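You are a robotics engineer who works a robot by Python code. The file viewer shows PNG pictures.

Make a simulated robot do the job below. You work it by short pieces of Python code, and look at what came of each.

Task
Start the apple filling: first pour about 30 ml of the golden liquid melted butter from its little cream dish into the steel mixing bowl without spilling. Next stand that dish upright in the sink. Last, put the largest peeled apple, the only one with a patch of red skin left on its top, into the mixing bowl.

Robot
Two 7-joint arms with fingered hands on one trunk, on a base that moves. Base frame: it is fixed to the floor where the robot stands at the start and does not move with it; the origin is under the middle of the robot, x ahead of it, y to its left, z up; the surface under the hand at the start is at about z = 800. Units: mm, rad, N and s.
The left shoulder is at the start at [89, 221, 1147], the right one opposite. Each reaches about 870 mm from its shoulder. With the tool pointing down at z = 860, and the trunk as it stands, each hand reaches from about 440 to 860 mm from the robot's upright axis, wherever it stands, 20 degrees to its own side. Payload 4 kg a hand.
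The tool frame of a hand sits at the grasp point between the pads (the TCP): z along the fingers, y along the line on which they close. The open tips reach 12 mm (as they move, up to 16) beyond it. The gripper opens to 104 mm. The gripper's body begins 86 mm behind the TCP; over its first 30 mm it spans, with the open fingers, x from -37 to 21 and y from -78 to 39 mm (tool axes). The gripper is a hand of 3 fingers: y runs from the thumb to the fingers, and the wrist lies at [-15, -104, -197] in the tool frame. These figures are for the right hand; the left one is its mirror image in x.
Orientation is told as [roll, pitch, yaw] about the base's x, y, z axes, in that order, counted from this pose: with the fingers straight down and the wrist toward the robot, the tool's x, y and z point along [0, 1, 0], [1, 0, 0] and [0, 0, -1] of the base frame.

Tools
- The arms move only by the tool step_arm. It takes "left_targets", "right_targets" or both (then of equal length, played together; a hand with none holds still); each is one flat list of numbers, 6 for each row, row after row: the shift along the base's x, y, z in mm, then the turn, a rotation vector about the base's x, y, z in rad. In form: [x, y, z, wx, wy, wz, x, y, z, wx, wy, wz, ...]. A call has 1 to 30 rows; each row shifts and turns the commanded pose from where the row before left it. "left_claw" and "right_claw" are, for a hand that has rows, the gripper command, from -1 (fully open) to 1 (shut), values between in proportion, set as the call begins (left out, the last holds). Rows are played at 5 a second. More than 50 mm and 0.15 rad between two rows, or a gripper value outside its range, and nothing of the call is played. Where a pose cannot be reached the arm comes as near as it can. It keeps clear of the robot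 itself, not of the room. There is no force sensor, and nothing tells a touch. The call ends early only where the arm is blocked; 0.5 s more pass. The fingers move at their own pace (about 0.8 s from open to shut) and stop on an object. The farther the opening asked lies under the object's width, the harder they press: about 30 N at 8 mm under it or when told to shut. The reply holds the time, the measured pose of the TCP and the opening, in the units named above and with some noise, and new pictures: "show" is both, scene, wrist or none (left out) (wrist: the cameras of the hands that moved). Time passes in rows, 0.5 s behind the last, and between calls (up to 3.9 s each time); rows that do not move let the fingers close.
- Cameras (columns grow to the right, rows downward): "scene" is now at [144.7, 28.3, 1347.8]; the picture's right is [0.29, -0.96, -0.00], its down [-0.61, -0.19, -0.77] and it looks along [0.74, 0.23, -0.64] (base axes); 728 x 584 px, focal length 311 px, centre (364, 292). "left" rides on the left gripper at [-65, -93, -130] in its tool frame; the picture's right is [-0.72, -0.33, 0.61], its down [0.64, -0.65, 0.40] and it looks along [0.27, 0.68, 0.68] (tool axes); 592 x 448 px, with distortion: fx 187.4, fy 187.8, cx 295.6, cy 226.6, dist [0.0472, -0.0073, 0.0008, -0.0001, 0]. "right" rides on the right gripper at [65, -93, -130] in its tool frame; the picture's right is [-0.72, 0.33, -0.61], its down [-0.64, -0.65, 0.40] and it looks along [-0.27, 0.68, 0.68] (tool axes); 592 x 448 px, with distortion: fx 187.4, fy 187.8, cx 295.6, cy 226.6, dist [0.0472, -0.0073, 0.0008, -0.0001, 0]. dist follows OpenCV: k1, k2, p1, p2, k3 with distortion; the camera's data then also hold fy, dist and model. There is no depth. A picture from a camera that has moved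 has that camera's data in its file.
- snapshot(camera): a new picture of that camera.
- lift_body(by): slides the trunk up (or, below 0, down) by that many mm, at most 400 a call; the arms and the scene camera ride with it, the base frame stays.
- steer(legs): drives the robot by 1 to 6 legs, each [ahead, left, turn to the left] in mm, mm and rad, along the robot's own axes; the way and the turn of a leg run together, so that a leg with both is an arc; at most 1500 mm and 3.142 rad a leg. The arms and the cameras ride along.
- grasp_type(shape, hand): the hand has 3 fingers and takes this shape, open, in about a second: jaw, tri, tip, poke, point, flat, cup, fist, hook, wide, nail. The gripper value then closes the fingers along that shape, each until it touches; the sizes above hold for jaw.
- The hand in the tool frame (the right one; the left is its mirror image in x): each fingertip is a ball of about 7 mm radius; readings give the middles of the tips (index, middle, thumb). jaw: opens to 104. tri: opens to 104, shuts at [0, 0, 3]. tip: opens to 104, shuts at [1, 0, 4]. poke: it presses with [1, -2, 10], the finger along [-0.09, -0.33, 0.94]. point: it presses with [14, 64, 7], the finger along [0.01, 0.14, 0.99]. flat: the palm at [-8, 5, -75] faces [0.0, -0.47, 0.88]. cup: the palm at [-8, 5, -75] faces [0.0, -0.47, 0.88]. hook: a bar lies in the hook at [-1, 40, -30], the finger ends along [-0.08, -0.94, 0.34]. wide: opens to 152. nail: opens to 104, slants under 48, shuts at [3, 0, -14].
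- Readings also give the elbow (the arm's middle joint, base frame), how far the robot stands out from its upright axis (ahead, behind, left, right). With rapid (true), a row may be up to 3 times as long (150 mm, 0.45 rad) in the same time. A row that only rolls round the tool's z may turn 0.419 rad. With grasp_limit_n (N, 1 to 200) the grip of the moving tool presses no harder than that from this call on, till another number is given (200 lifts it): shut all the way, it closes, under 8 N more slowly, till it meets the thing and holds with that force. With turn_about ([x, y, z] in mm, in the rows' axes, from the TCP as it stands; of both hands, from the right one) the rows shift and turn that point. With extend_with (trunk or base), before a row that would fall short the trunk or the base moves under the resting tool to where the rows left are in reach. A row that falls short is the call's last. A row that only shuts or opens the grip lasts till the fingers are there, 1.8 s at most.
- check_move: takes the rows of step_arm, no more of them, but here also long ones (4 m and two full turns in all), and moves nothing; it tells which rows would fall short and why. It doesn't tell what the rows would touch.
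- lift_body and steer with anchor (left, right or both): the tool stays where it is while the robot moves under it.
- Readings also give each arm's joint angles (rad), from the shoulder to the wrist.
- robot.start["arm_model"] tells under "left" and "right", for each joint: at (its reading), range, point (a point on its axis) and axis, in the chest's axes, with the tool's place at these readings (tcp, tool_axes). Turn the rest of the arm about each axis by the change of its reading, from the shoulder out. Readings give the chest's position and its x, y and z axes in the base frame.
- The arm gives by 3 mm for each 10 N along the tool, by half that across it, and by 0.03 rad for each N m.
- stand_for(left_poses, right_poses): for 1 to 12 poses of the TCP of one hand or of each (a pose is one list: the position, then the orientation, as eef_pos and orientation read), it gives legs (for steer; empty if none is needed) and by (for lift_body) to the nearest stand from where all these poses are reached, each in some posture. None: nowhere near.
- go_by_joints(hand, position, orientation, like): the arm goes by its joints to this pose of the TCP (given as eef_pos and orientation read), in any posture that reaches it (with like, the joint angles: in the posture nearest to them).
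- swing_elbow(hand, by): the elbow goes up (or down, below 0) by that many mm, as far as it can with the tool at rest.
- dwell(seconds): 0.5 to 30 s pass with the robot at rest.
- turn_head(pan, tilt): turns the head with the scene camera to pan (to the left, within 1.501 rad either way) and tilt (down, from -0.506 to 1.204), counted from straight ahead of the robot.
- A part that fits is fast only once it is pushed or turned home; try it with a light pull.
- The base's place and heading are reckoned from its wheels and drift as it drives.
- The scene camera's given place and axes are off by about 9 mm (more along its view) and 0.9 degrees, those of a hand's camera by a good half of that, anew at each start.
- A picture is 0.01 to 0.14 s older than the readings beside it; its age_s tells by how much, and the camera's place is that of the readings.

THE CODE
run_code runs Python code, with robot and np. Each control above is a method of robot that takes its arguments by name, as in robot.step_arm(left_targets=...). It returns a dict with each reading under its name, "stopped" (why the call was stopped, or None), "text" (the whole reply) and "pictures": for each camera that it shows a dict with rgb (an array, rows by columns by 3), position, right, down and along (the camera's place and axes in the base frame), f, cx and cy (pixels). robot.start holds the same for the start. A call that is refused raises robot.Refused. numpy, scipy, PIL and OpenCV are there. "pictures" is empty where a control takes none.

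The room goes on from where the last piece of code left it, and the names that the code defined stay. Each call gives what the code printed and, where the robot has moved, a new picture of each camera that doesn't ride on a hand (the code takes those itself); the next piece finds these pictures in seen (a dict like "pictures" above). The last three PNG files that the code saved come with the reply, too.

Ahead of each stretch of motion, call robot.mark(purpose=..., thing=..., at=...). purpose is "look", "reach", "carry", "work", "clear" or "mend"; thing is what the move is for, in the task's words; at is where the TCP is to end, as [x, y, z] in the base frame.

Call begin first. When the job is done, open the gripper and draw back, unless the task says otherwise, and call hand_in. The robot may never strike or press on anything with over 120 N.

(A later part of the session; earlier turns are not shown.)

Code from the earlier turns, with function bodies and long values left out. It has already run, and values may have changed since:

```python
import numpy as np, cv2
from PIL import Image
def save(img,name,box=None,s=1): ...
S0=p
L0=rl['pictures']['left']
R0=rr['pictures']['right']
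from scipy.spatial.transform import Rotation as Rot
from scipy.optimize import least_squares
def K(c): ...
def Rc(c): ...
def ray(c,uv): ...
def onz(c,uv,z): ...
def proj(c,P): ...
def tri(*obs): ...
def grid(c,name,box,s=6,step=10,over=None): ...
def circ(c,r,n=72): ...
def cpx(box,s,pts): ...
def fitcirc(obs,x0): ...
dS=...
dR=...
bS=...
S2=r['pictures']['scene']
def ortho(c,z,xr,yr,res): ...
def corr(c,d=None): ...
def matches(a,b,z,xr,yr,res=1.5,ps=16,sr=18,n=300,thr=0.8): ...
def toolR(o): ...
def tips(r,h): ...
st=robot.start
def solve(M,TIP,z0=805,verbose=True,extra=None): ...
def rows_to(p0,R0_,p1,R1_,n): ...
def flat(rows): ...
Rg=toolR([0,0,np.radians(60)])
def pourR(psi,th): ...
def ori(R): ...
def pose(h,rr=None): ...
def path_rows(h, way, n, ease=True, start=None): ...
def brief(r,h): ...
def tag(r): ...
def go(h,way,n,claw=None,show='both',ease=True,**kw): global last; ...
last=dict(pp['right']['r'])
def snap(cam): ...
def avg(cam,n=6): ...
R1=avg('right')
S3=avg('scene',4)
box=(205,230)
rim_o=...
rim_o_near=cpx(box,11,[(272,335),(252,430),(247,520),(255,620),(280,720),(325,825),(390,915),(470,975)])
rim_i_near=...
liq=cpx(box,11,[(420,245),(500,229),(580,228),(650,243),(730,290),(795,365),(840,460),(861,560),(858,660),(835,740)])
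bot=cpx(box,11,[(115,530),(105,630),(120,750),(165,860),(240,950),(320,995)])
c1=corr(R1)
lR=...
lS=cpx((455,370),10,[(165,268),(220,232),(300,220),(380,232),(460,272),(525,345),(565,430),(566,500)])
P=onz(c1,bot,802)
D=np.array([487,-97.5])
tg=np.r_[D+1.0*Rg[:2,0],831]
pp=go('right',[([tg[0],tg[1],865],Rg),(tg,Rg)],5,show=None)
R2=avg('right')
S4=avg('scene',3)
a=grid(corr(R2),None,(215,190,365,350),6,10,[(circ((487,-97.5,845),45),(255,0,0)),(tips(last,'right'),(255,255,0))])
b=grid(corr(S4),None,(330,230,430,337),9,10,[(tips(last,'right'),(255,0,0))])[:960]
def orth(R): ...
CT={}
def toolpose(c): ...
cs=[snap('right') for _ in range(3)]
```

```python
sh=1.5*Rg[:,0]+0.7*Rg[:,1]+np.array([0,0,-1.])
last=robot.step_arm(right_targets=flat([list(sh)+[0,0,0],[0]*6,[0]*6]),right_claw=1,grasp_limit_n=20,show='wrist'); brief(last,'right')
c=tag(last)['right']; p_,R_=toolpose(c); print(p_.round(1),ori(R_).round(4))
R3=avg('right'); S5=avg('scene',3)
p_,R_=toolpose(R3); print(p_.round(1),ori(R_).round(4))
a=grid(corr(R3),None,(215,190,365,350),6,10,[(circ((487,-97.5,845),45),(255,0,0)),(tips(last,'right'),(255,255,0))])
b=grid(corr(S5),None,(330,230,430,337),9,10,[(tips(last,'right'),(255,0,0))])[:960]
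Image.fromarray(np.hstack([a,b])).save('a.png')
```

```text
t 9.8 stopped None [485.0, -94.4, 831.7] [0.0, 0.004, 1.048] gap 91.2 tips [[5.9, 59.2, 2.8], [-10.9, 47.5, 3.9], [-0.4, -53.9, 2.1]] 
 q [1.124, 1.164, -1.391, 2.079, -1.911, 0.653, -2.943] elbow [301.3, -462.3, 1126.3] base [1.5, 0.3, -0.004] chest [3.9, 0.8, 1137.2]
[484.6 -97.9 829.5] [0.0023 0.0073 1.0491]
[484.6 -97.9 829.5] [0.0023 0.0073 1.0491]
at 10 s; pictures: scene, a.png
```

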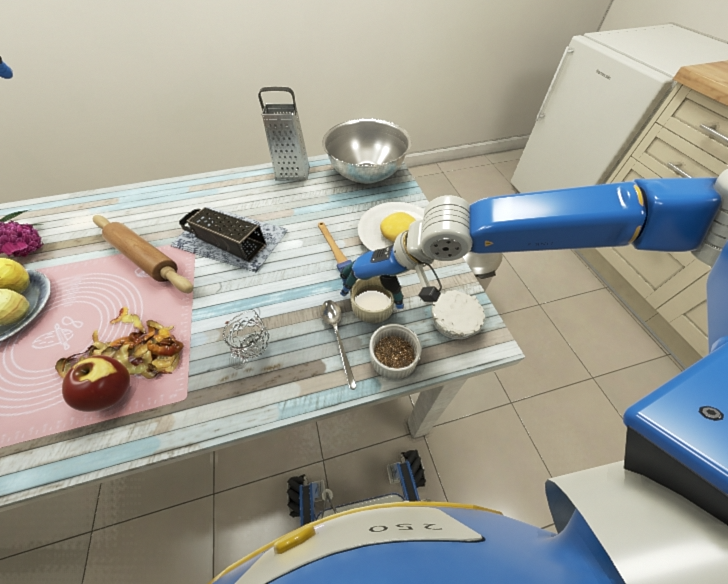

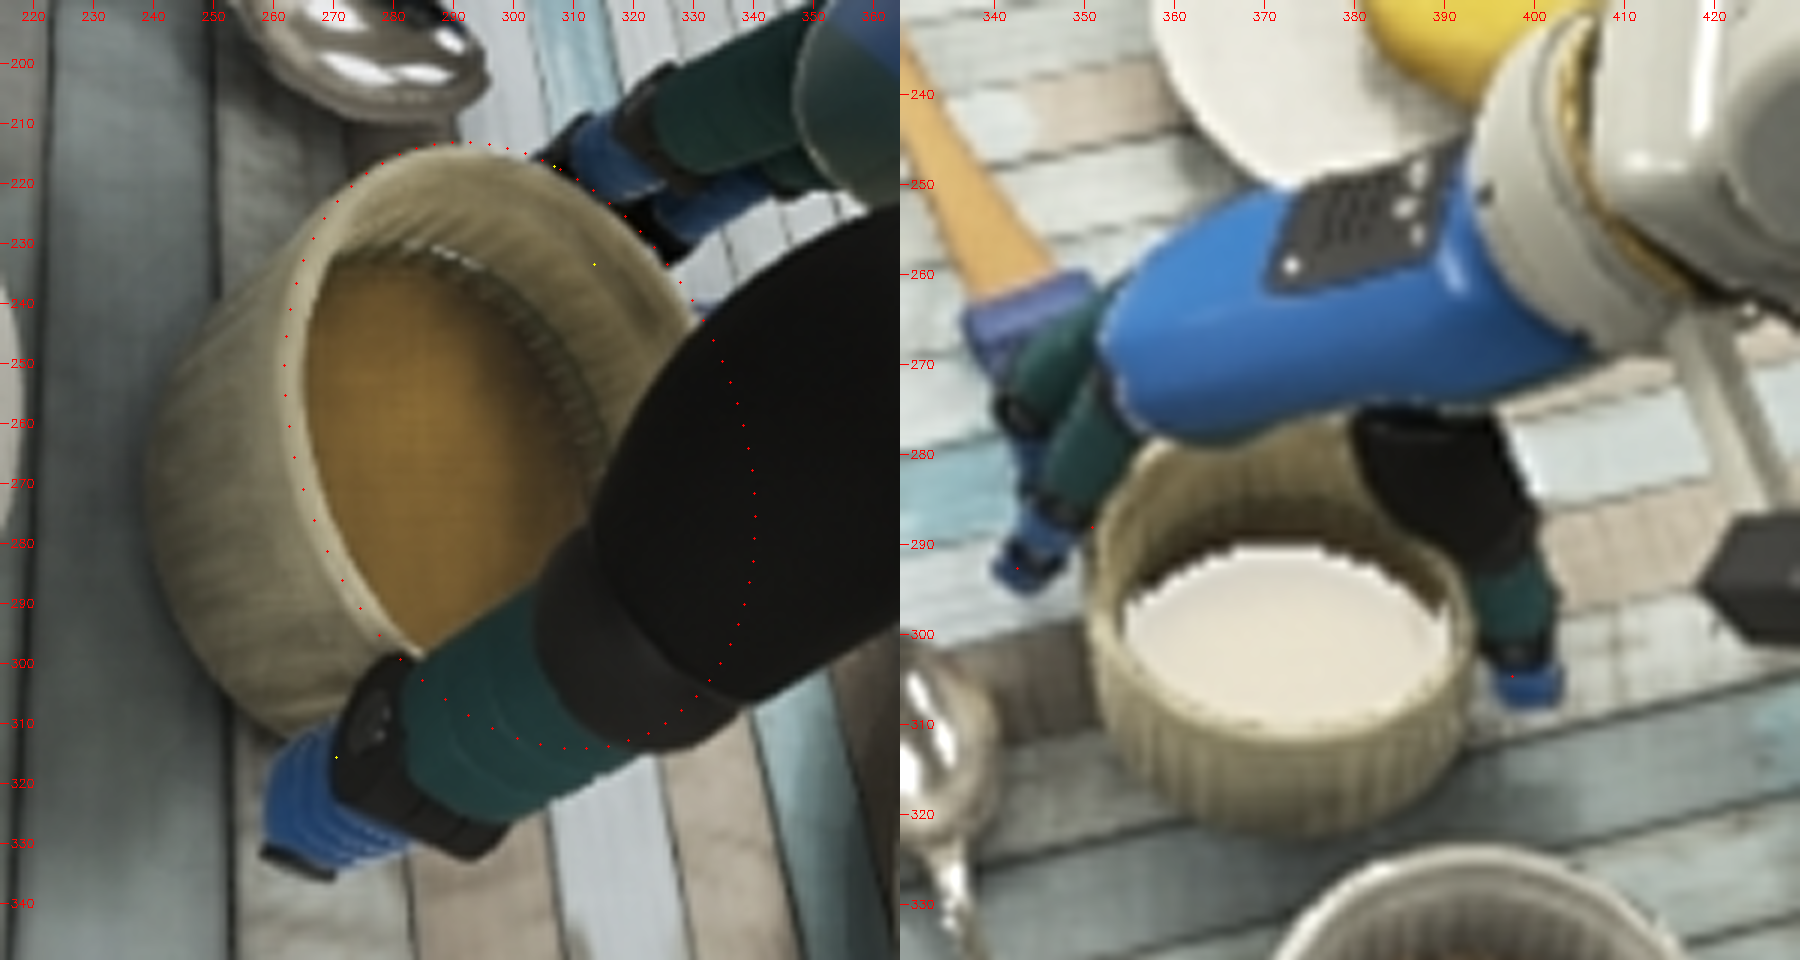

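```python
last=robot.step_arm(right_targets=[0.]*6,right_claw=1,show='wrist'); brief(last,'right'); print(last['text'])
c=tag(last)['right']; p_,R_=toolpose(c); print(p_.round(1),ori(R_).round(4))
R3=avg('right'); S5=avg('scene',3)
a=grid(corr(R3),None,(215,190,365,350),6,10,[(circ((487,-97.5,845),45),(255,0,0)),(tips(last,'right'),(255,255,0))])
b=grid(corr(S5),None,(330,230,430,337),9,10,[(tips(last,'right'),(255,0,0))])[:960]
Image.fromarray(np.hstack([a,b])).save('a.png')
```

```text
t 10.5 stopped None [484.7, -95.1, 833.0] [-0.002, 0.006, 1.049] gap 84.3 tips [[6.7, 52.5, 4.3], [-10.4, 46.5, 4.3], [1.0, -47.5, 2.5]] 
 q [1.126, 1.162, -1.391, 2.079, -1.909, 0.656, -2.943] elbow [298.5, -461.1, 1124.8] base [1.5, 0.3, -0.004] chest [3.7, 0.9, 1137.2]
time_s: 10.5
left_eef_pos: [534.6, 296.7, 1214.3]
left_orientation: [-0.001, 0.003, 0.002]
left_finger_gap: 103.7
left_shape: jaw
left_fingertips: [[-6.4, 58.1, 3.5], [10.7, 58.9, 4.3], [0.3, -58.8, 2.5]]
left_joint angles: [1.168, 1.196, -0.211, 1.829, 1.283, -1.944, 0.658]
left_elbow: [290.2, 472.8, 1172.5]
right_eef_pos: [484.7, -95.1, 833.0]
right_orientation: [-0.002, 0.006, 1.049]
right_finger_gap: 84.3
right_shape: jaw
right_fingertips: [[6.7, 52.5, 4.3], [-10.4, 46.5, 4.3], [1.0, -47.5, 2.5]]
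right_joint angles: [1.126, 1.162, -1.391, 2.079, -1.909, 0.656, -2.943]
right_elbow: [298.5, -461.1, 1124.8]
right joints allow a turn about the tool's z of: [6.109, 0.0]
trunk travel left (down, up): [-554.0, 386.0]
robot x, y, heading: [1.5, 0.3, -0.004]
stands out: [611.0, 305.0, 553.0, 534.0]
chest position: [3.7, 0.9, 1137.2]
chest axes: [[1.0, 0.0, -0.0024], [0.0, 1.0, -0.0005], [0.0024, 0.0005, 1.0]]
head pan, tilt: [-0.202, 0.918]
[486.1 -98.9 830.5] [0.     0.0081 1.0472]
at 11 s; pictures: scene, a.png
```

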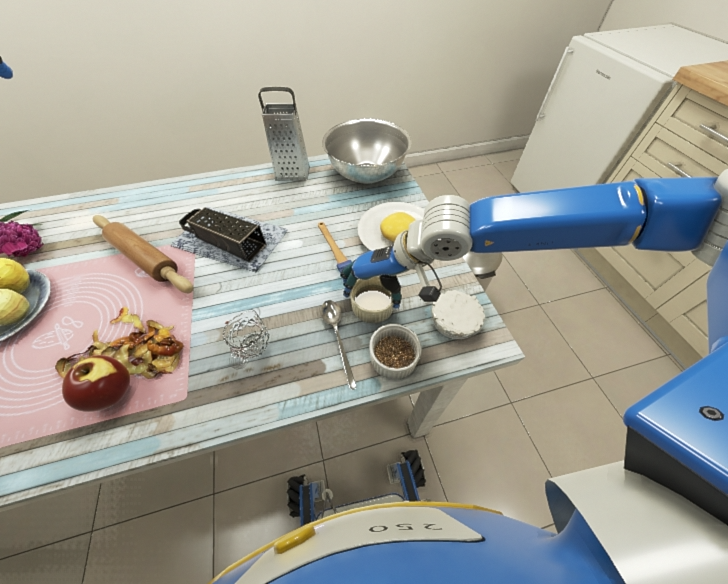

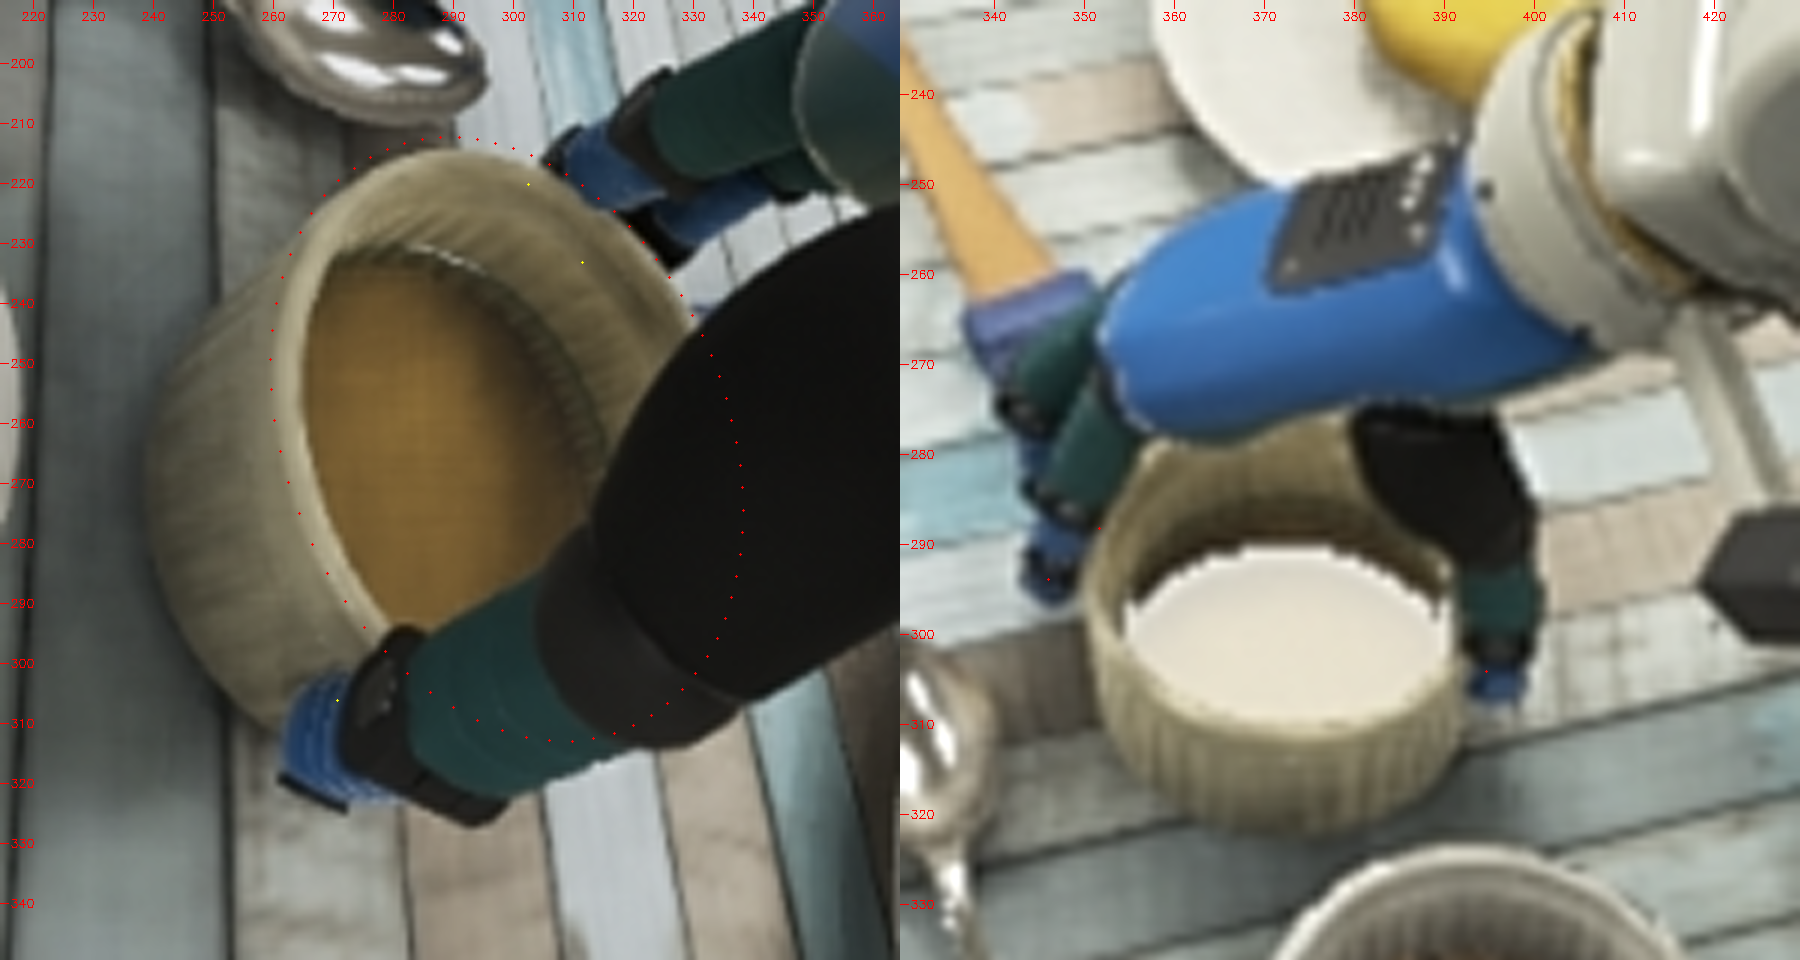

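```python
AM=st['arm_model']
def fk(h,q):
    m=AM[h]; T=np.eye(4); pts=[]
    for i in range(7):
        a=np.array(m['axis'][i]); a=a/np.linalg.norm(a); p=np.array(m['point'][i])
        pts.append(T[:3,:3]@p+T[:3,3])
        R=Rot.from_rotvec(a*(q[i]-m['at'][i])).as_matrix(); A=np.eye(4); A[:3,:3]=R; A[:3,3]=p-R@p; T=T@A
    return T[:3,:3]@np.array(m['tcp'])+T[:3,3],T[:3,:3]@orth(np.array(m['tool_axes']).T),np.array(pts)
def Rz(a): return Rot.from_rotvec([0,0,a]).as_matrix()
def ik(h,p,R,q0,base=(0,0,0),cz=1137,w=2.0,mar=0.05):
    B=Rz(base[2]); c=np.array([base[0],base[1],cz])+B@np.array([2.,0,0])
    pl=B.T@(np.array(p)-c); Rl=B.T@R; rg=np.array(AM[h]['range']); q0=np.clip(q0,rg[:,0]+mar+1e-3,rg[:,1]-mar-1e-3)
    def res(q):
        a,b,_=fk(h,q); return np.r_[a-pl,300*Rot.from_matrix(b@Rl.T).as_rotvec(),w*(q-q0)]
    s=least_squares(res,q0,bounds=(rg[:,0]+mar,rg[:,1]-mar))
    return s.x,np.linalg.norm(s.fun[:6]),(fk(h,s.x)[2]@B.T+c)
q=np.array(last['right_joint angles']); a,b,_=fk('right',q); print(a+last['chest position'],ori(b))
print(AM['right']['range'])
BW=np.array([934,-176.])
LIPT=np.array([42,0,-14.])
for base in [(100,0,0.35),(110,20,0.45),(120,40,0.3),(80,0,0.6)]:
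  for psi in (20,40,60,80):
    out=[];qq=q.copy()
    for th,lz in ((0,975),(25,935),(45,920)):
        R=pourR(psi,th); u=R_=toolR([0,0,np.radians(psi)])[:,0]
        lip=np.r_[BW+u[:2]*5,lz]
        qq,e,pts=ik('right',lip-R@LIPT,R,qq,base); out.append((round(e),qq.round(2)[[3,4,5,6]].tolist()))
    print(base,psi,out)
```

```text
[484.1698 -94.62   833.6365] [-0.003   0.0034  1.0497]
[[-1.15192, 2.96706], [-0.40143, 2.56563], [-2.56563, 2.56563], [0.03491, 2.51327], [-2.86234, 2.86234], [-2.00713, 2.00713], [-3.00197, 3.00197]]
(100, 0, 0.35) 20 [(25, [1.1, -1.57, 0.82, -2.95]), (0, [1.17, -2.02, 0.88, -2.79]), (0, [1.27, -2.41, 1.05, -2.6])]
(100, 0, 0.35) 40 [(99, [1.32, -1.57, 0.6, -2.95]), (26, [1.24, -1.58, 0.3, -2.95]), (0, [1.34, -2.32, 0.52, -2.52])]
(100, 0, 0.35) 60 [(164, [1.46, -1.58, 0.16, -2.95]), (24, [0.89, -2.81, -0.49, -1.79]), (0, [1.28, -2.81, 0.06, -2.11])]
(100, 0, 0.35) 80 [(59, [0.18, -2.81, -1.36, -1.6]), (6, [0.08, -2.76, -1.15, -1.87]), (59, [0.08, -2.55, -0.97, -2.19])]
(110, 20, 0.45) 20 [(25, [1.23, -1.56, 0.82, -2.95]), (0, [1.32, -2.06, 0.9, -2.79]), (0, [1.43, -2.48, 1.09, -2.62])]
(110, 20, 0.45) 40 [(99, [1.42, -1.57, 0.58, -2.95]), (22, [1.35, -1.59, 0.25, -2.95]), (0, [1.47, -2.43, 0.52, -2.45])]
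(110, 20, 0.45) 60 [(163, [1.54, -1.62, 0.11, -2.95]), (66, [1.41, -1.87, 0.01, -2.95]), (0, [1.41, -2.24, 0.15, -2.92])]
(110, 20, 0.45) 80 [(43, [0.18, -2.81, -1.43, -1.64]), (22, [0.08, -2.7, -1.23, -1.92]), (75, [0.08, -2.46, -1.06, -2.25])]
(120, 40, 0.3) 20 [(31, [1.17, -1.57, 0.81, -2.95]), (0, [1.23, -2.02, 0.86, -2.81]), (0, [1.35, -2.44, 1.04, -2.61])]
(120, 40, 0.3) 40 [(104, [1.37, -1.57, 0.57, -2.95]), (28, [1.3, -1.58, 0.24, -2.95]), (0, [1.39, -2.37, 0.49, -2.51])]
(120, 40, 0.3) 60 [(167, [1.5, -1.58, 0.06, -2.95]), (22, [0.94, -2.81, -0.5, -1.84]), (0, [1.33, -2.81, 0.05, -2.2])]
(120, 40, 0.3) 80 [(55, [0.17, -2.81, -1.4, -1.64]), (10, [0.08, -2.74, -1.2, -1.92]), (63, [0.08, -2.52, -1.02, -2.24])]
(80, 0, 0.6) 20 [(32, [1.2, -1.56, 0.81, -2.95]), (0, [1.27, -2.04, 0.89, -2.84]), (0, [1.39, -2.48, 1.08, -2.67])]
(80, 0, 0.6) 40 [(105, [1.4, -1.57, 0.57, -2.95]), (28, [1.32, -1.64, 0.27, -2.95]), (0, [1.43, -2.4, 0.49, -2.49])]
(80, 0, 0.6) 60 [(168, [1.51, -1.65, 0.16, -2.95]), (73, [1.38, -1.9, 0.02, -2.95]), (0, [1.36, -2.17, 0.09, -2.95])]
(80, 0, 0.6) 80 [(51, [0.18, -2.81, -1.42, -1.65]), (14, [0.08, -2.7, -1.22, -1.93]), (67, [0.08, -2.42, -1.06, -2.25])]
at 11 s; pictures: none, as the robot has not moved
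```

```python
for base in [(60,10,0.3),(80,15,0.3),(100,20,0.3)]:
  for psi in (-20,-10,0,10):
    out=[];qq=q.copy()
    for th,lz in ((0,975),(25,935),(45,920)):
        R=pourR(psi,th); u=toolR([0,0,np.radians(psi)])[:,0]
        lip=np.r_[BW+u[:2]*5+[-10,0],lz]
        qq,e,pts=ik('right',lip-R@LIPT,R,qq,base); out.append((round(e),qq.round(2)[[3,4,5,6]].tolist(),round(pts[3][2])))
    print(base,psi,out)
cS=corr(S3)
bS3=cpx((315,100),8,[(857-800,325),(885-800,240),(960-800,180),(1080-800,143),(1210-800,131),(1340-800,148),(1460-800,192),(1545-800,255),(1574-800,335),(1550-800,400),(1480-800,460),(1370-800,497),(1210-800,510),(1060-800,492),(940-800,450),(875-800,390)])
bR=np.array([(462,385),(470,353),(500,335),(545,347),(575,380),(588,420),(575,452),(545,462),(500,447),(472,418)])/2
print('bowl',fitcirc([(corr(S2),bS3),(corr(S0),bS),(corr(R0),bR)],[934,-176,910,118]))
a=grid(corr(R0),None,(220,155,305,240),10,10,[(circ((934,-176,908),119),(255,0,0)),(circ((934,-176,803),48),(0,0,255))])
b=grid(corr(L0),None,(390,20,530,141),7,10,[(circ((934,-176,908),119),(255,0,0)),(circ((934,-176,803),48),(0,0,255))])
Image.fromarray(np.hstack([a[:847],b])).save('a.png')
```

```text
(60, 10, 0.3) -20 [(0, [0.94, -1.94, 1.08, -2.21], 1173), (0, [0.59, -2.09, 1.26, -2.38], 1157), (16, [0.19, -2.2, 1.3, -2.59], 1123)]
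(60, 10, 0.3) -10 [(0, [0.9, -1.84, 0.99, -2.45], 1171), (0, [0.74, -2.08, 1.16, -2.47], 1164), (0, [0.39, -2.2, 1.23, -2.62], 1135)]
(60, 10, 0.3) 0 [(0, [0.81, -1.72, 0.93, -2.74], 1165), (0, [0.82, -2.07, 1.05, -2.6], 1165), (0, [0.73, -2.26, 1.18, -2.58], 1155)]
(60, 10, 0.3) 10 [(12, [0.81, -1.57, 0.87, -2.95], 1168), (0, [0.87, -1.98, 0.92, -2.75], 1171), (0, [0.9, -2.27, 1.05, -2.61], 1168)]
(80, 15, 0.3) -20 [(0, [1.09, -1.97, 1.1, -2.14], 1177), (0, [0.84, -2.12, 1.32, -2.28], 1167), (0, [0.32, -2.21, 1.37, -2.54], 1130)]
(80, 15, 0.3) -10 [(0, [1.06, -1.87, 1.0, -2.37], 1176), (0, [0.94, -2.12, 1.21, -2.38], 1171), (0, [0.73, -2.25, 1.34, -2.47], 1155)]
(80, 15, 0.3) 0 [(0, [0.99, -1.75, 0.93, -2.65], 1171), (0, [1.0, -2.11, 1.09, -2.51], 1172), (0, [0.93, -2.3, 1.24, -2.5], 1164)]
(80, 15, 0.3) 10 [(1, [0.89, -1.57, 0.89, -2.95], 1169), (0, [1.03, -2.06, 0.97, -2.68], 1173), (0, [1.06, -2.35, 1.12, -2.56], 1170)]
(100, 20, 0.3) -20 [(0, [1.22, -1.99, 1.12, -2.08], 1181), (0, [1.01, -2.14, 1.36, -2.2], 1173), (0, [0.71, -2.24, 1.49, -2.39], 1152)]
(100, 20, 0.3) -10 [(0, [1.19, -1.9, 1.01, -2.3], 1180), (0, [1.09, -2.15, 1.24, -2.31], 1176), (0, [0.93, -2.28, 1.4, -2.4], 1164)]
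(100, 20, 0.3) 0 [(0, [1.13, -1.77, 0.93, -2.57], 1177), (0, [1.15, -2.14, 1.12, -2.45], 1177), (0, [1.09, -2.34, 1.3, -2.45], 1170)]
(100, 20, 0.3) 10 [(0, [1.04, -1.62, 0.9, -2.88], 1170), (0, [1.17, -2.12, 1.01, -2.62], 1172), (0, [1.2, -2.41, 1.19, -2.53], 1168)]
bowl (array([ 940.2, -176.7,  905.8,  120.2]), np.float64(6.28))
at 11 s; pictures: a.png
```

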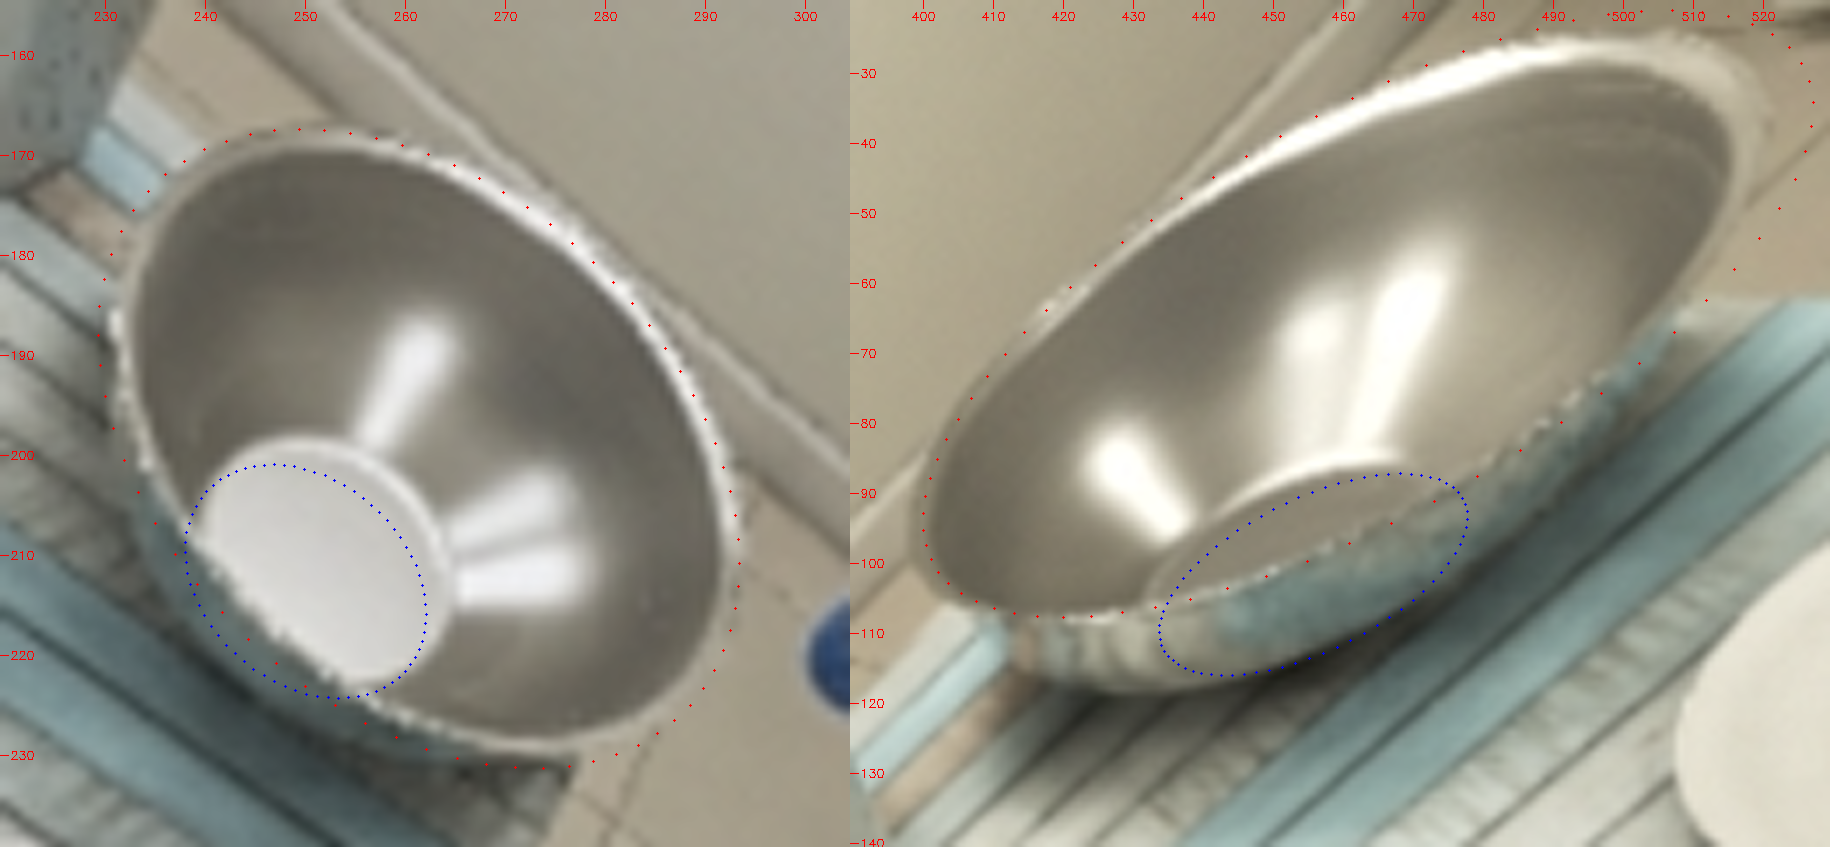

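```python
robot.mark(purpose='carry',thing='little cream dish of melted butter',at=[935,-215,975])
p_,R_=pose('right')
pp=go('right',[(p_+[0,0,65],R_)],6,show=None)
R4=avg('right'); S6=avg('scene',3)
p_,R_=toolpose(R4); print(p_.round(1),ori(R_).round(4))
a=grid(R3,None,(215,190,365,350),6,10)
b=grid(R4,None,(215,190,365,350),6,10)
Image.fromarray(np.hstack([a,b])).save('a.png')
grid(S6,'b.png',(320,200,440,320),8,10)
```

```text
t 12.1 stopped None [485.7, -96.0, 896.3] [-0.001, 0.006, 1.049] gap 86.5 tips [[6.7, 52.5, 4.3], [-10.4, 46.5, 4.3], [-0.3, -48.1, 2.8]] 
 q [1.223, 1.236, -1.321, 2.142, -1.751, 0.738, -2.971] elbow [293.5, -468.5, 1159.1] base [1.5, 0.3, -0.004] chest [4.1, 0.6, 1137.2]
[485.1 -98.4 895.4] [0.0006 0.0061 1.0478]
at 12 s; pictures: scene, a.png, b.png
```

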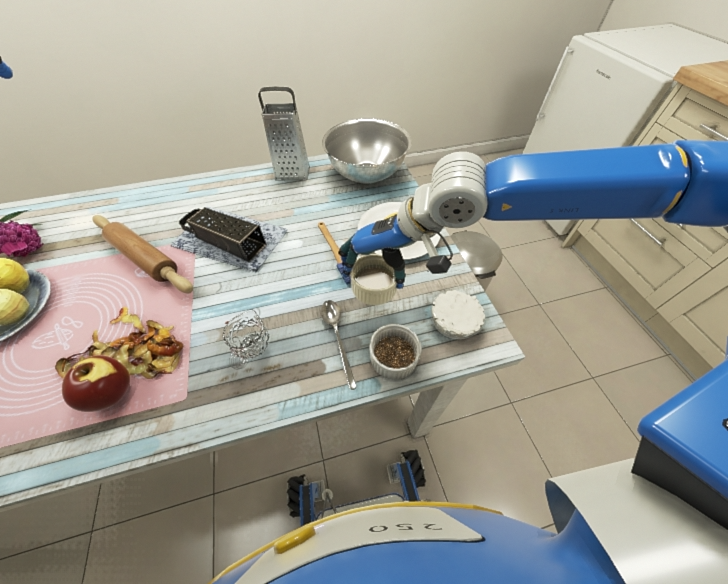

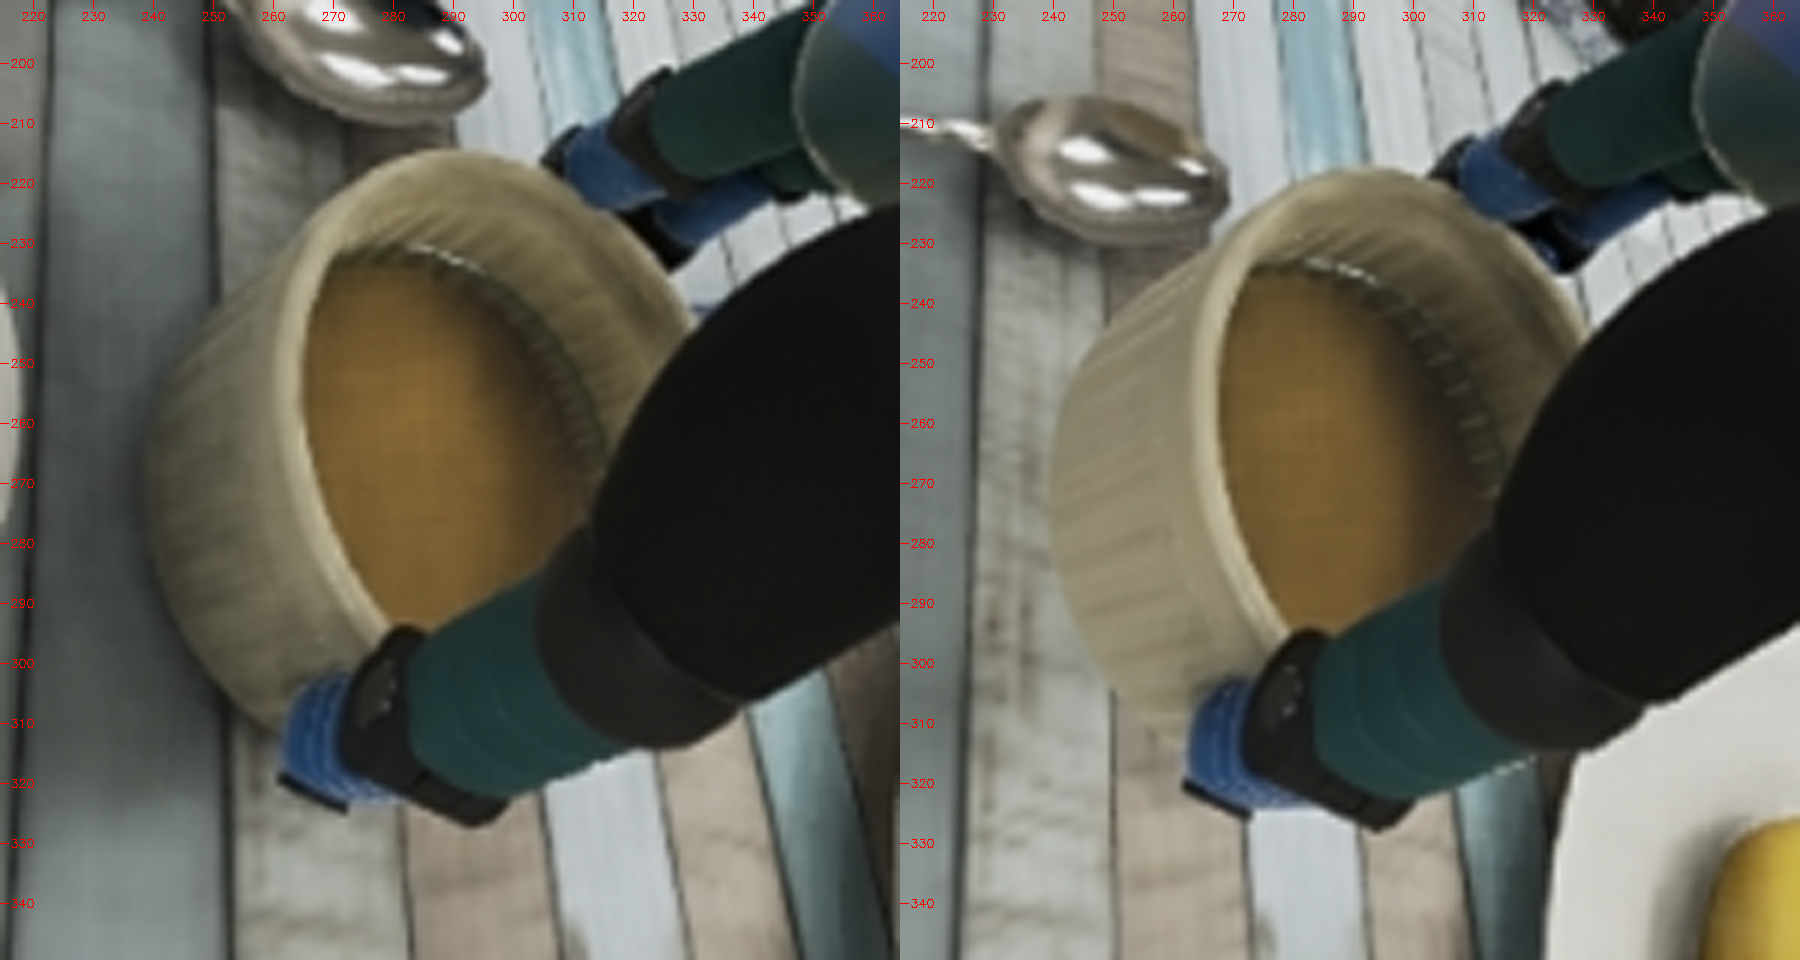

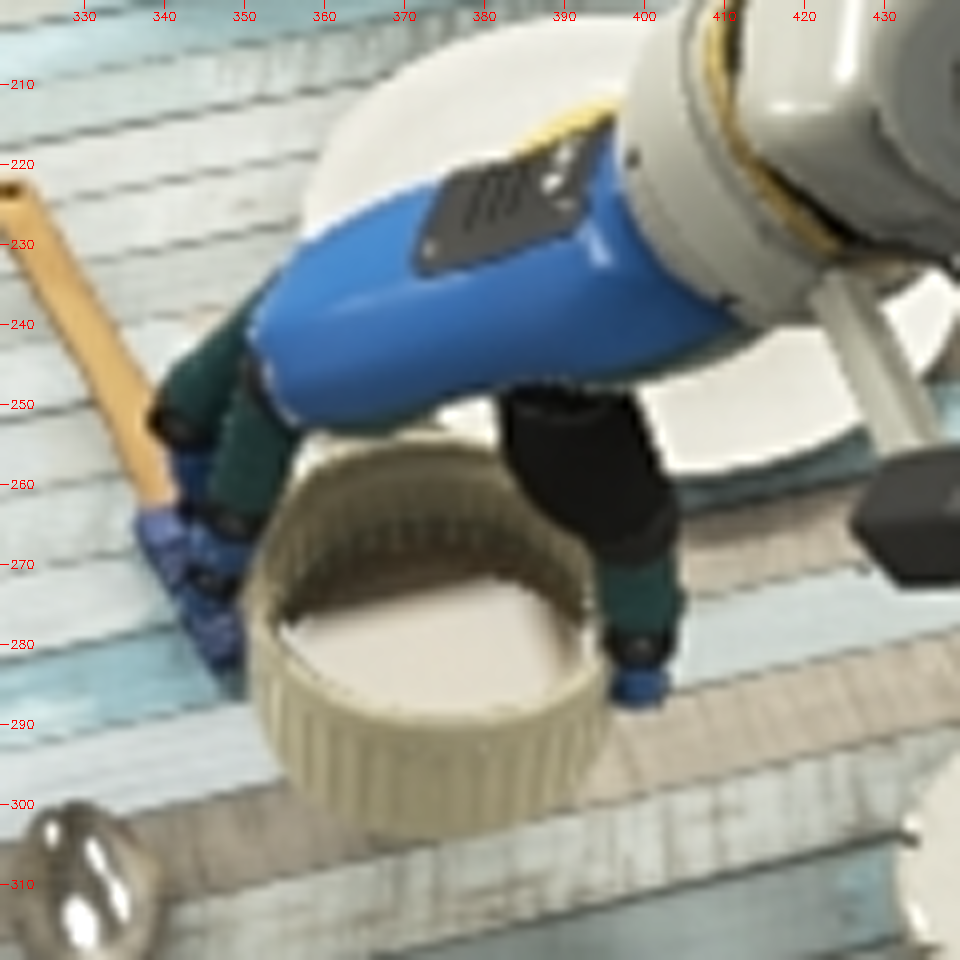

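```python
from scipy.ndimage import map_coordinates, gaussian_filter
AN=np.linspace(0,2*np.pi,720,endpoint=False); CS=np.c_[np.cos(AN),np.sin(AN)]
def ringdist(c,uv,pos,Rd,rad,z):
    v=ray(c,uv); P=pos+np.c_[rad*CS,np.full(720,z)]@Rd.T-c['position']
    t=P@v.T; d2=(P*P).sum(1)[:,None]-t*t
    return np.sqrt(np.maximum(d2.min(0),1e-6))
def sil(c,pos,Rd,rad,z,rho,side,n=90):
    # silhouette of torus; side=+1 outer, -1 inner
    a=np.linspace(0,2*np.pi,n,endpoint=False)
    P=pos+np.c_[rad*np.cos(a),rad*np.sin(a),np.full(n,z)]@Rd.T
    T=np.c_[-np.sin(a),np.cos(a),0*a]@Rd.T; v=P-c['position']; N=np.cross(T,v); N/=np.linalg.norm(N,axis=1)[:,None]
    rad_=np.c_[np.cos(a),np.sin(a),0*a]@Rd.T
    N*=np.sign((N*rad_).sum(1))[:,None]*side
    u=proj(c,P+rho*N); nn=proj(c,P+(rho+1)*N)-u
    return u,nn/np.linalg.norm(nn,axis=1)[:,None]
def snapedge(c,u,nn,w=2.5):
    g=gaussian_filter(c['rgb'].astype(float),(0.6,0.6,0)); t=np.arange(-w-1,w+1.01,0.25); out=[];stg=[]
    for p,n in zip(u,nn):
        tg=np.array([-n[1],n[0]]); prof=0
        for k in (-1,0,1):
            xy=p+t[:,None]*n+k*tg; prof=prof+np.array([map_coordinates(g[...,ch],[xy[:,1],xy[:,0]],order=1) for ch in range(3)])/3
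        d=np.linalg.norm(prof[:,4:]-prof[:,:-4],axis=0); tt=t[2:-2]; d=np.convolve(d,[.25,.5,.25],'same')
        i=np.argmax(d); out.append(p+tt[i]*n); stg.append(d[i] if 1<i<len(d)-2 else 0)
    return np.array(out),np.array(stg)
G=dict(Rm=42.7,H=46.,rho=2.4,Rb=39.5,rb=2.5)
def drawdish(c,pos,Rd,box,s,extra=None,name=None):
    im=grid(c,None,box,s,10)
    def dots(u,col):
        for p in u: cv2.circle(im,(int((p[0]-box[0]+.5)*s),int((p[1]-box[1]+.5)*s)),1,col,-1)
    dots(sil(c,pos,Rd,G['Rm'],G['H']-G['rho'],G['rho'],1)[0],(255,0,0)); dots(sil(c,pos,Rd,G['Rm'],G['H']-G['rho'],G['rho'],-1)[0],(255,0,255)); dots(sil(c,pos,Rd,G['Rb'],G['rb'],G['rb'],1)[0],(0,0,255))
    for u,col in (extra or []): dots(u,col)
    if name: Image.fromarray(im).save(name)
    return im
def edges(c,pos,Rd,ok,w=2.5):
    a=np.linspace(0,2*np.pi,90,endpoint=False); cl=Rd.T@(c['position']-pos); ca=np.cos(a-np.arctan2(cl[1],cl[0]))
    E=[]
    for kind,(rad,z,rho,side),m in (('o',(G['Rm'],G['H']-G['rho'],G['rho'],1),ca<0.05),('i',(G['Rm'],G['H']-G['rho'],G['rho'],-1),ca>0.6),('b',(G['Rb'],G['rb'],G['rb'],1),ca>0.45)):
        u,nn=sil(c,pos,Rd,rad,z,rho,side); m=m&ok(u); e,s_=snapedge(c,u[m],nn[m],w); k=s_>8
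        E.append((kind,np.where(m)[0][k],e[k]))
    return E
def eres(c,pos,Rd,E,g=None):
    g=g or G; out=[]
    for kind,idx,e in E:
        rad,z,rho,side={'o':(g['Rm'],g['H']-g['rho'],g['rho'],1),'i':(g['Rm'],g['H']-g['rho'],g['rho'],-1),'b':(g['Rb'],g['rb'],g['rb'],1)}[kind]
        if len(idx)==0: continue
        u,nn=sil(c,pos,Rd,rad,z,rho,side); out.append(((e-u[idx])*nn[idx]).sum(1))
    return np.concatenate(out)
thumb=np.array([(252,345),(258,303),(268,297),(280,290),(301,280),(311,268),(316,252),(330,238),(400,200),(400,400)],'f4')
okR=lambda u:np.array([cv2.pointPolygonTest(thumb,(float(p[0]),float(p[1])),False)<0 for p in u])
okall=lambda u:np.ones(len(u),bool)
views=[(corr(R1),okR),(corr(R2),okR),(corr(R3),okR),(corr(S3),okall)]
poss=[np.array([487,-98,800.]) for _ in views]
keys=list(G)
for it in range(3):
    Es=[edges(c,p,np.eye(3),ok,2.5 if it<2 else 1.5) for (c,ok),p in zip(views,poss)]
    def res(x):
        g=dict(zip(keys,x[:5])); out=[eres(c,x[5+3*i:8+3*i],np.eye(3),E,g) for i,((c,ok),E) in enumerate(zip(views,Es))]
        pp_=x[5:].reshape(-1,3)
        out.append(((pp_-np.r_[pp_[:,:2].mean(0),800.2])/np.array([[1],[1],[1],[2]])).ravel()*.5); out.append([(x[4]-2.5)/2])
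        return np.concatenate(out)
    s=least_squares(res,np.r_[[G[k] for k in keys],np.ravel(poss)],loss='soft_l1',f_scale=.4)
    G.update(zip(keys,s.x[:5])); poss=list(s.x[5:].reshape(-1,3)); print(G,np.round(poss,1).tolist(),np.median(abs(s.fun)))
def fitdish(c,pos,Rd,w=(4,2.5,1.5),ok=okR):
    for w_ in w:
        E=edges(c,pos,Rd,ok,w_)
        f=lambda x:np.r_[eres(c,pos+x[:3],Rd@Rot.from_rotvec([x[3],x[4],0]).as_matrix(),E),x[:3]/10,x[3:]/.2]
        s=least_squares(f,np.zeros(5),loss='soft_l1',f_scale=.4,x_scale=[1,1,1,.02,.02])
        pos=pos+s.x[:3]; Rd=Rd@Rot.from_rotvec([s.x[3],s.x[4],0]).as_matrix()
    return pos,Rd,E,np.median(abs(s.fun))
p3,Rd3,E3,e=fitdish(corr(R3),poss[2],np.eye(3)); print('R3',p3,Rd3[:,2],e)
p4,Rd4,E4,e=fitdish(corr(R4),poss[2]+toolpose(R4)[0]-toolpose(R3)[0],np.eye(3)); print('R4',p4,Rd4[:,2],e)
tp,tR=toolpose(R4); print('in tool',tR.T@(p4-tp),tR.T@Rd4[:,2])
bx=(230,205,340,325)
Image.fromarray(np.hstack([drawdish(corr(R3),p3,Rd3,bx,8,[(e[2],(0,255,0)) for e in E3]),drawdish(corr(R4),p4,Rd4,bx,8,[(e[2],(0,255,0)) for e in E4])])).save('a.png')
drawdish(corr(S6),p4,Rd4,(335,240,415,315),10,name='b.png');
```

```text
{'Rm': np.float64(42.58660013528041), 'H': np.float64(47.209226011918005), 'rho': np.float64(2.4923877409724122), 'Rb': np.float64(39.68596008486858), 'rb': np.float64(1.7781486742439274)} [[485.7, -99.0, 800.6], [486.1, -100.1, 799.9], [486.6, -100.1, 799.9], [484.4, -94.6, 797.2]] 0.25841192292646464
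{'Rm': np.float64(42.794082637686365), 'H': np.float64(47.02779427041422), 'rho': np.float64(2.5442595508370296), 'Rb': np.float64(41.91685747753241), 'rb': np.float64(-0.9254654864719768)} [[486.1, -99.0, 800.2], [486.4, -100.3, 799.9], [486.9, -100.2, 799.9], [483.6, -93.8, 798.6]] 0.26633097682875856
{'Rm': np.float64(42.71061701151404), 'H': np.float64(47.66380453707101), 'rho': np.float64(2.3268563444438235), 'Rb': np.float64(40.65293825838212), 'rb': np.float64(0.487600095599171)} [[485.6, -99.0, 800.8], [486.1, -100.4, 799.7], [486.8, -100.2, 799.5], [483.6, -94.1, 797.8]] 0.22303490402808823
R3 [ 487.1567 -101.3648  800.6333] [-0.0167  0.0185  0.9997] 0.2120784491323829
R4 [485.9429 -99.1056 860.8149] [ 0.0557 -0.0412  0.9976] 0.1602260483968647
in tool [-1.1444  0.0156 34.5704] [-0.0683 -0.014  -0.9976]
at 12 s; pictures: a.png, b.png
```

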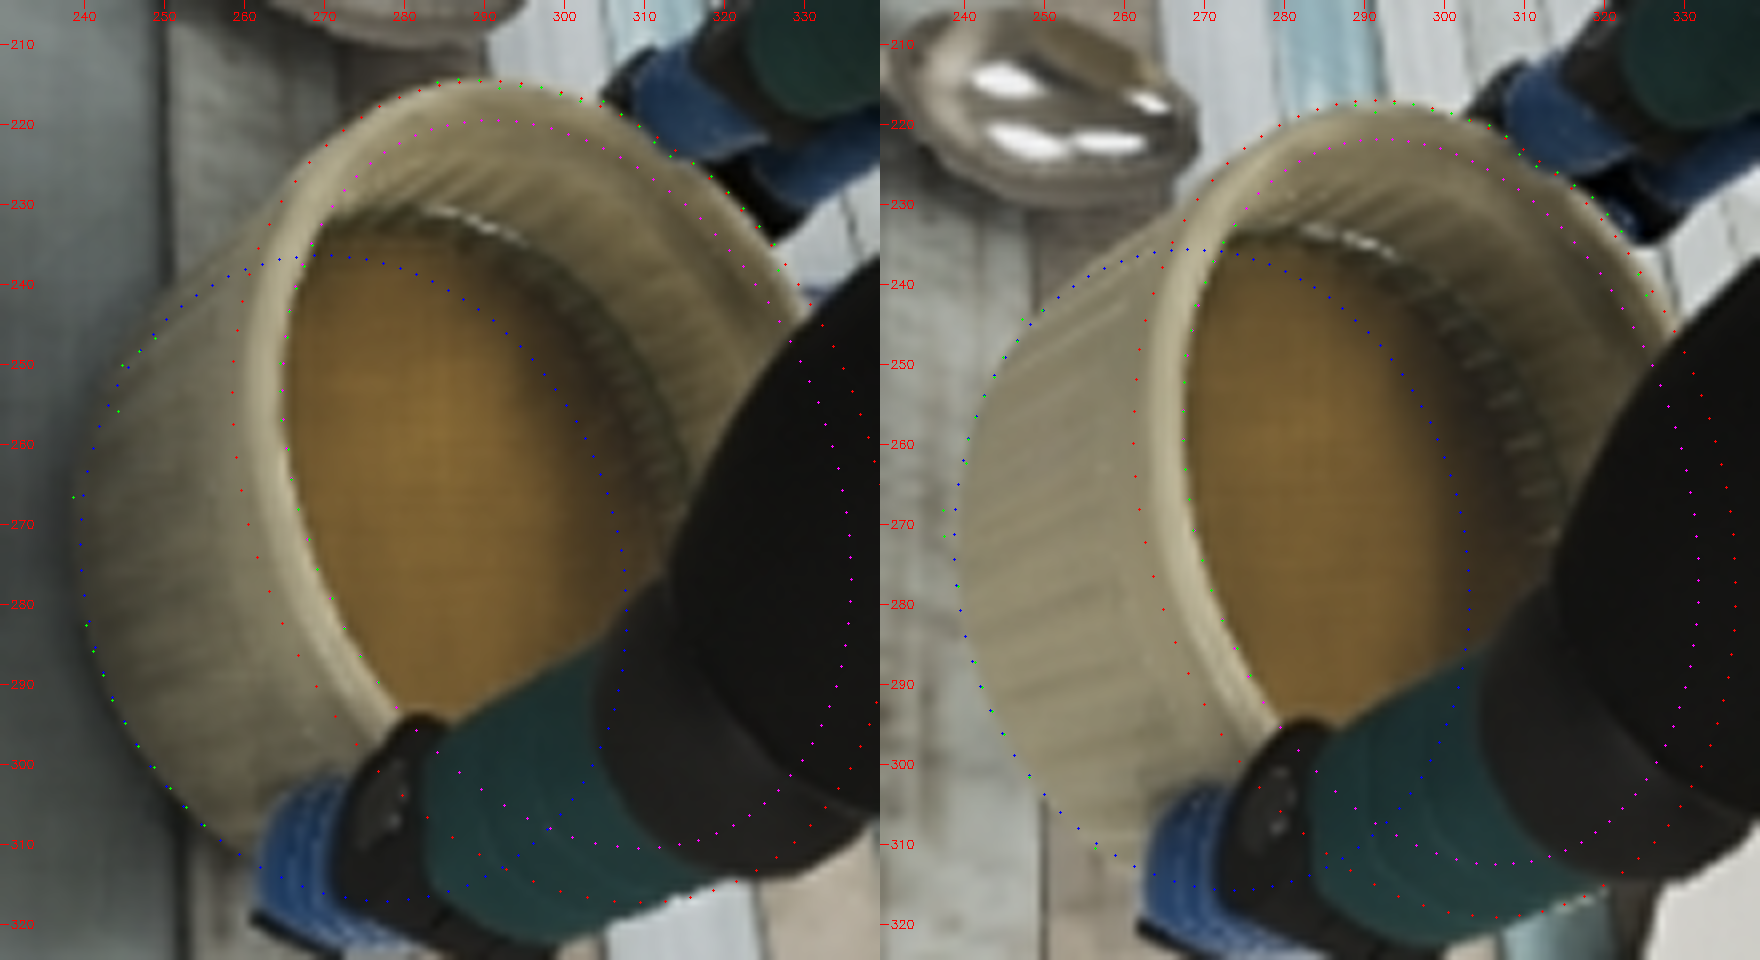

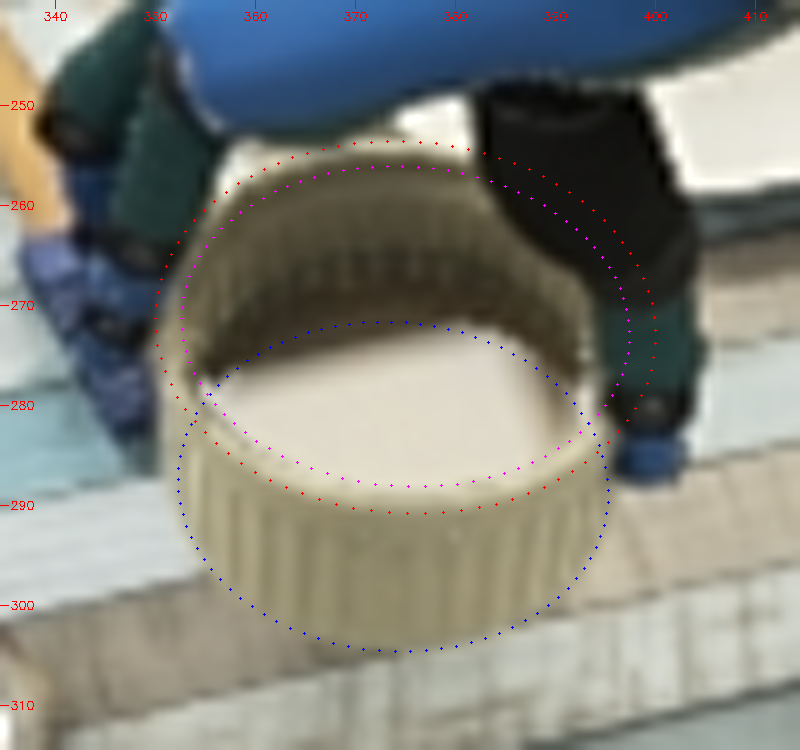

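```python
def inhand(c,pos,Rd):
    tp,tR=toolpose(c); z=tR.T@Rd[:,2]; x=np.array([1.,0,0]); x=x-z*(x@z); x/=np.linalg.norm(x)
    return tR.T@(pos-tp),np.c_[x,np.cross(z,x),z]
pdt,Rdt=inhand(R4,p4,Rd4)
def dish_to_tool(psi,th):
    # dish x (pour side) along heading psi+90deg, tilted by th toward it
    Rd=Rz(np.radians(psi+90))@Rot.from_rotvec([0,np.radians(th),0]).as_matrix()
    return Rd@Rdt.T,Rd
def measure(c,w=(3,2,1.5)):
    tp,tR=toolpose(c); pos,Rd,E,e=fitdish(corr(c),tp+tR@pdt,tR@Rdt,w)
    a,b=inhand(c,pos,Rd); print('in tool',a.round(1),b[:,2].round(4),'tilt deg',np.degrees(np.arccos(Rd[2,2])).round(2),Rd[:,2].round(3),'fit',round(e,2))
    return pos,tR@b,a,b
Rt,_=dish_to_tool(-12,0); print(ori(Rt))
rows=path_rows('right',[([600,-320,985],Rt)],16)
print(robot.check_move(right_targets=flat(rows))['text'])
pp=go('right',[([600,-320,985],Rt)],16,show=None)
R5=avg('right'); S7=avg('scene',3)
p5,Rd5,a5,b5=measure(R5)
drawdish(corr(R5),p5,Rd5,bx,8,name='a.png'); save(R5['rgb'],'b.png',None,2)
```

```text
[-0.0683  0.014  -0.2104]
every row is in reach
right fingertips at the last pose, as now bent (base frame): [[651.0, -325.0, 978.0], [642.0, -341.0, 980.0], [552.0, -310.0, 982.0]]
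t 15.7 stopped None [599.8, -319.6, 983.8] [-0.069, 0.006, -0.211] gap 86.4 tips [[6.7, 52.5, 4.3], [-11.5, 44.7, 3.8], [-0.4, -48.7, 3.6]] 
 q [1.292, 1.449, -1.227, 1.929, -2.025, 1.203, -2.056] elbow [240.3, -497.2, 1207.4] base [1.5, 0.3, -0.004] chest [2.8, -0.4, 1141.9]
in tool [-0.7 -1.4 33.7] [-0.0752 -0.0076 -0.9971] tilt deg 0.45 [-0.    -0.008  1.   ] fit 0.17
at 16 s; pictures: scene, a.png, b.png
```

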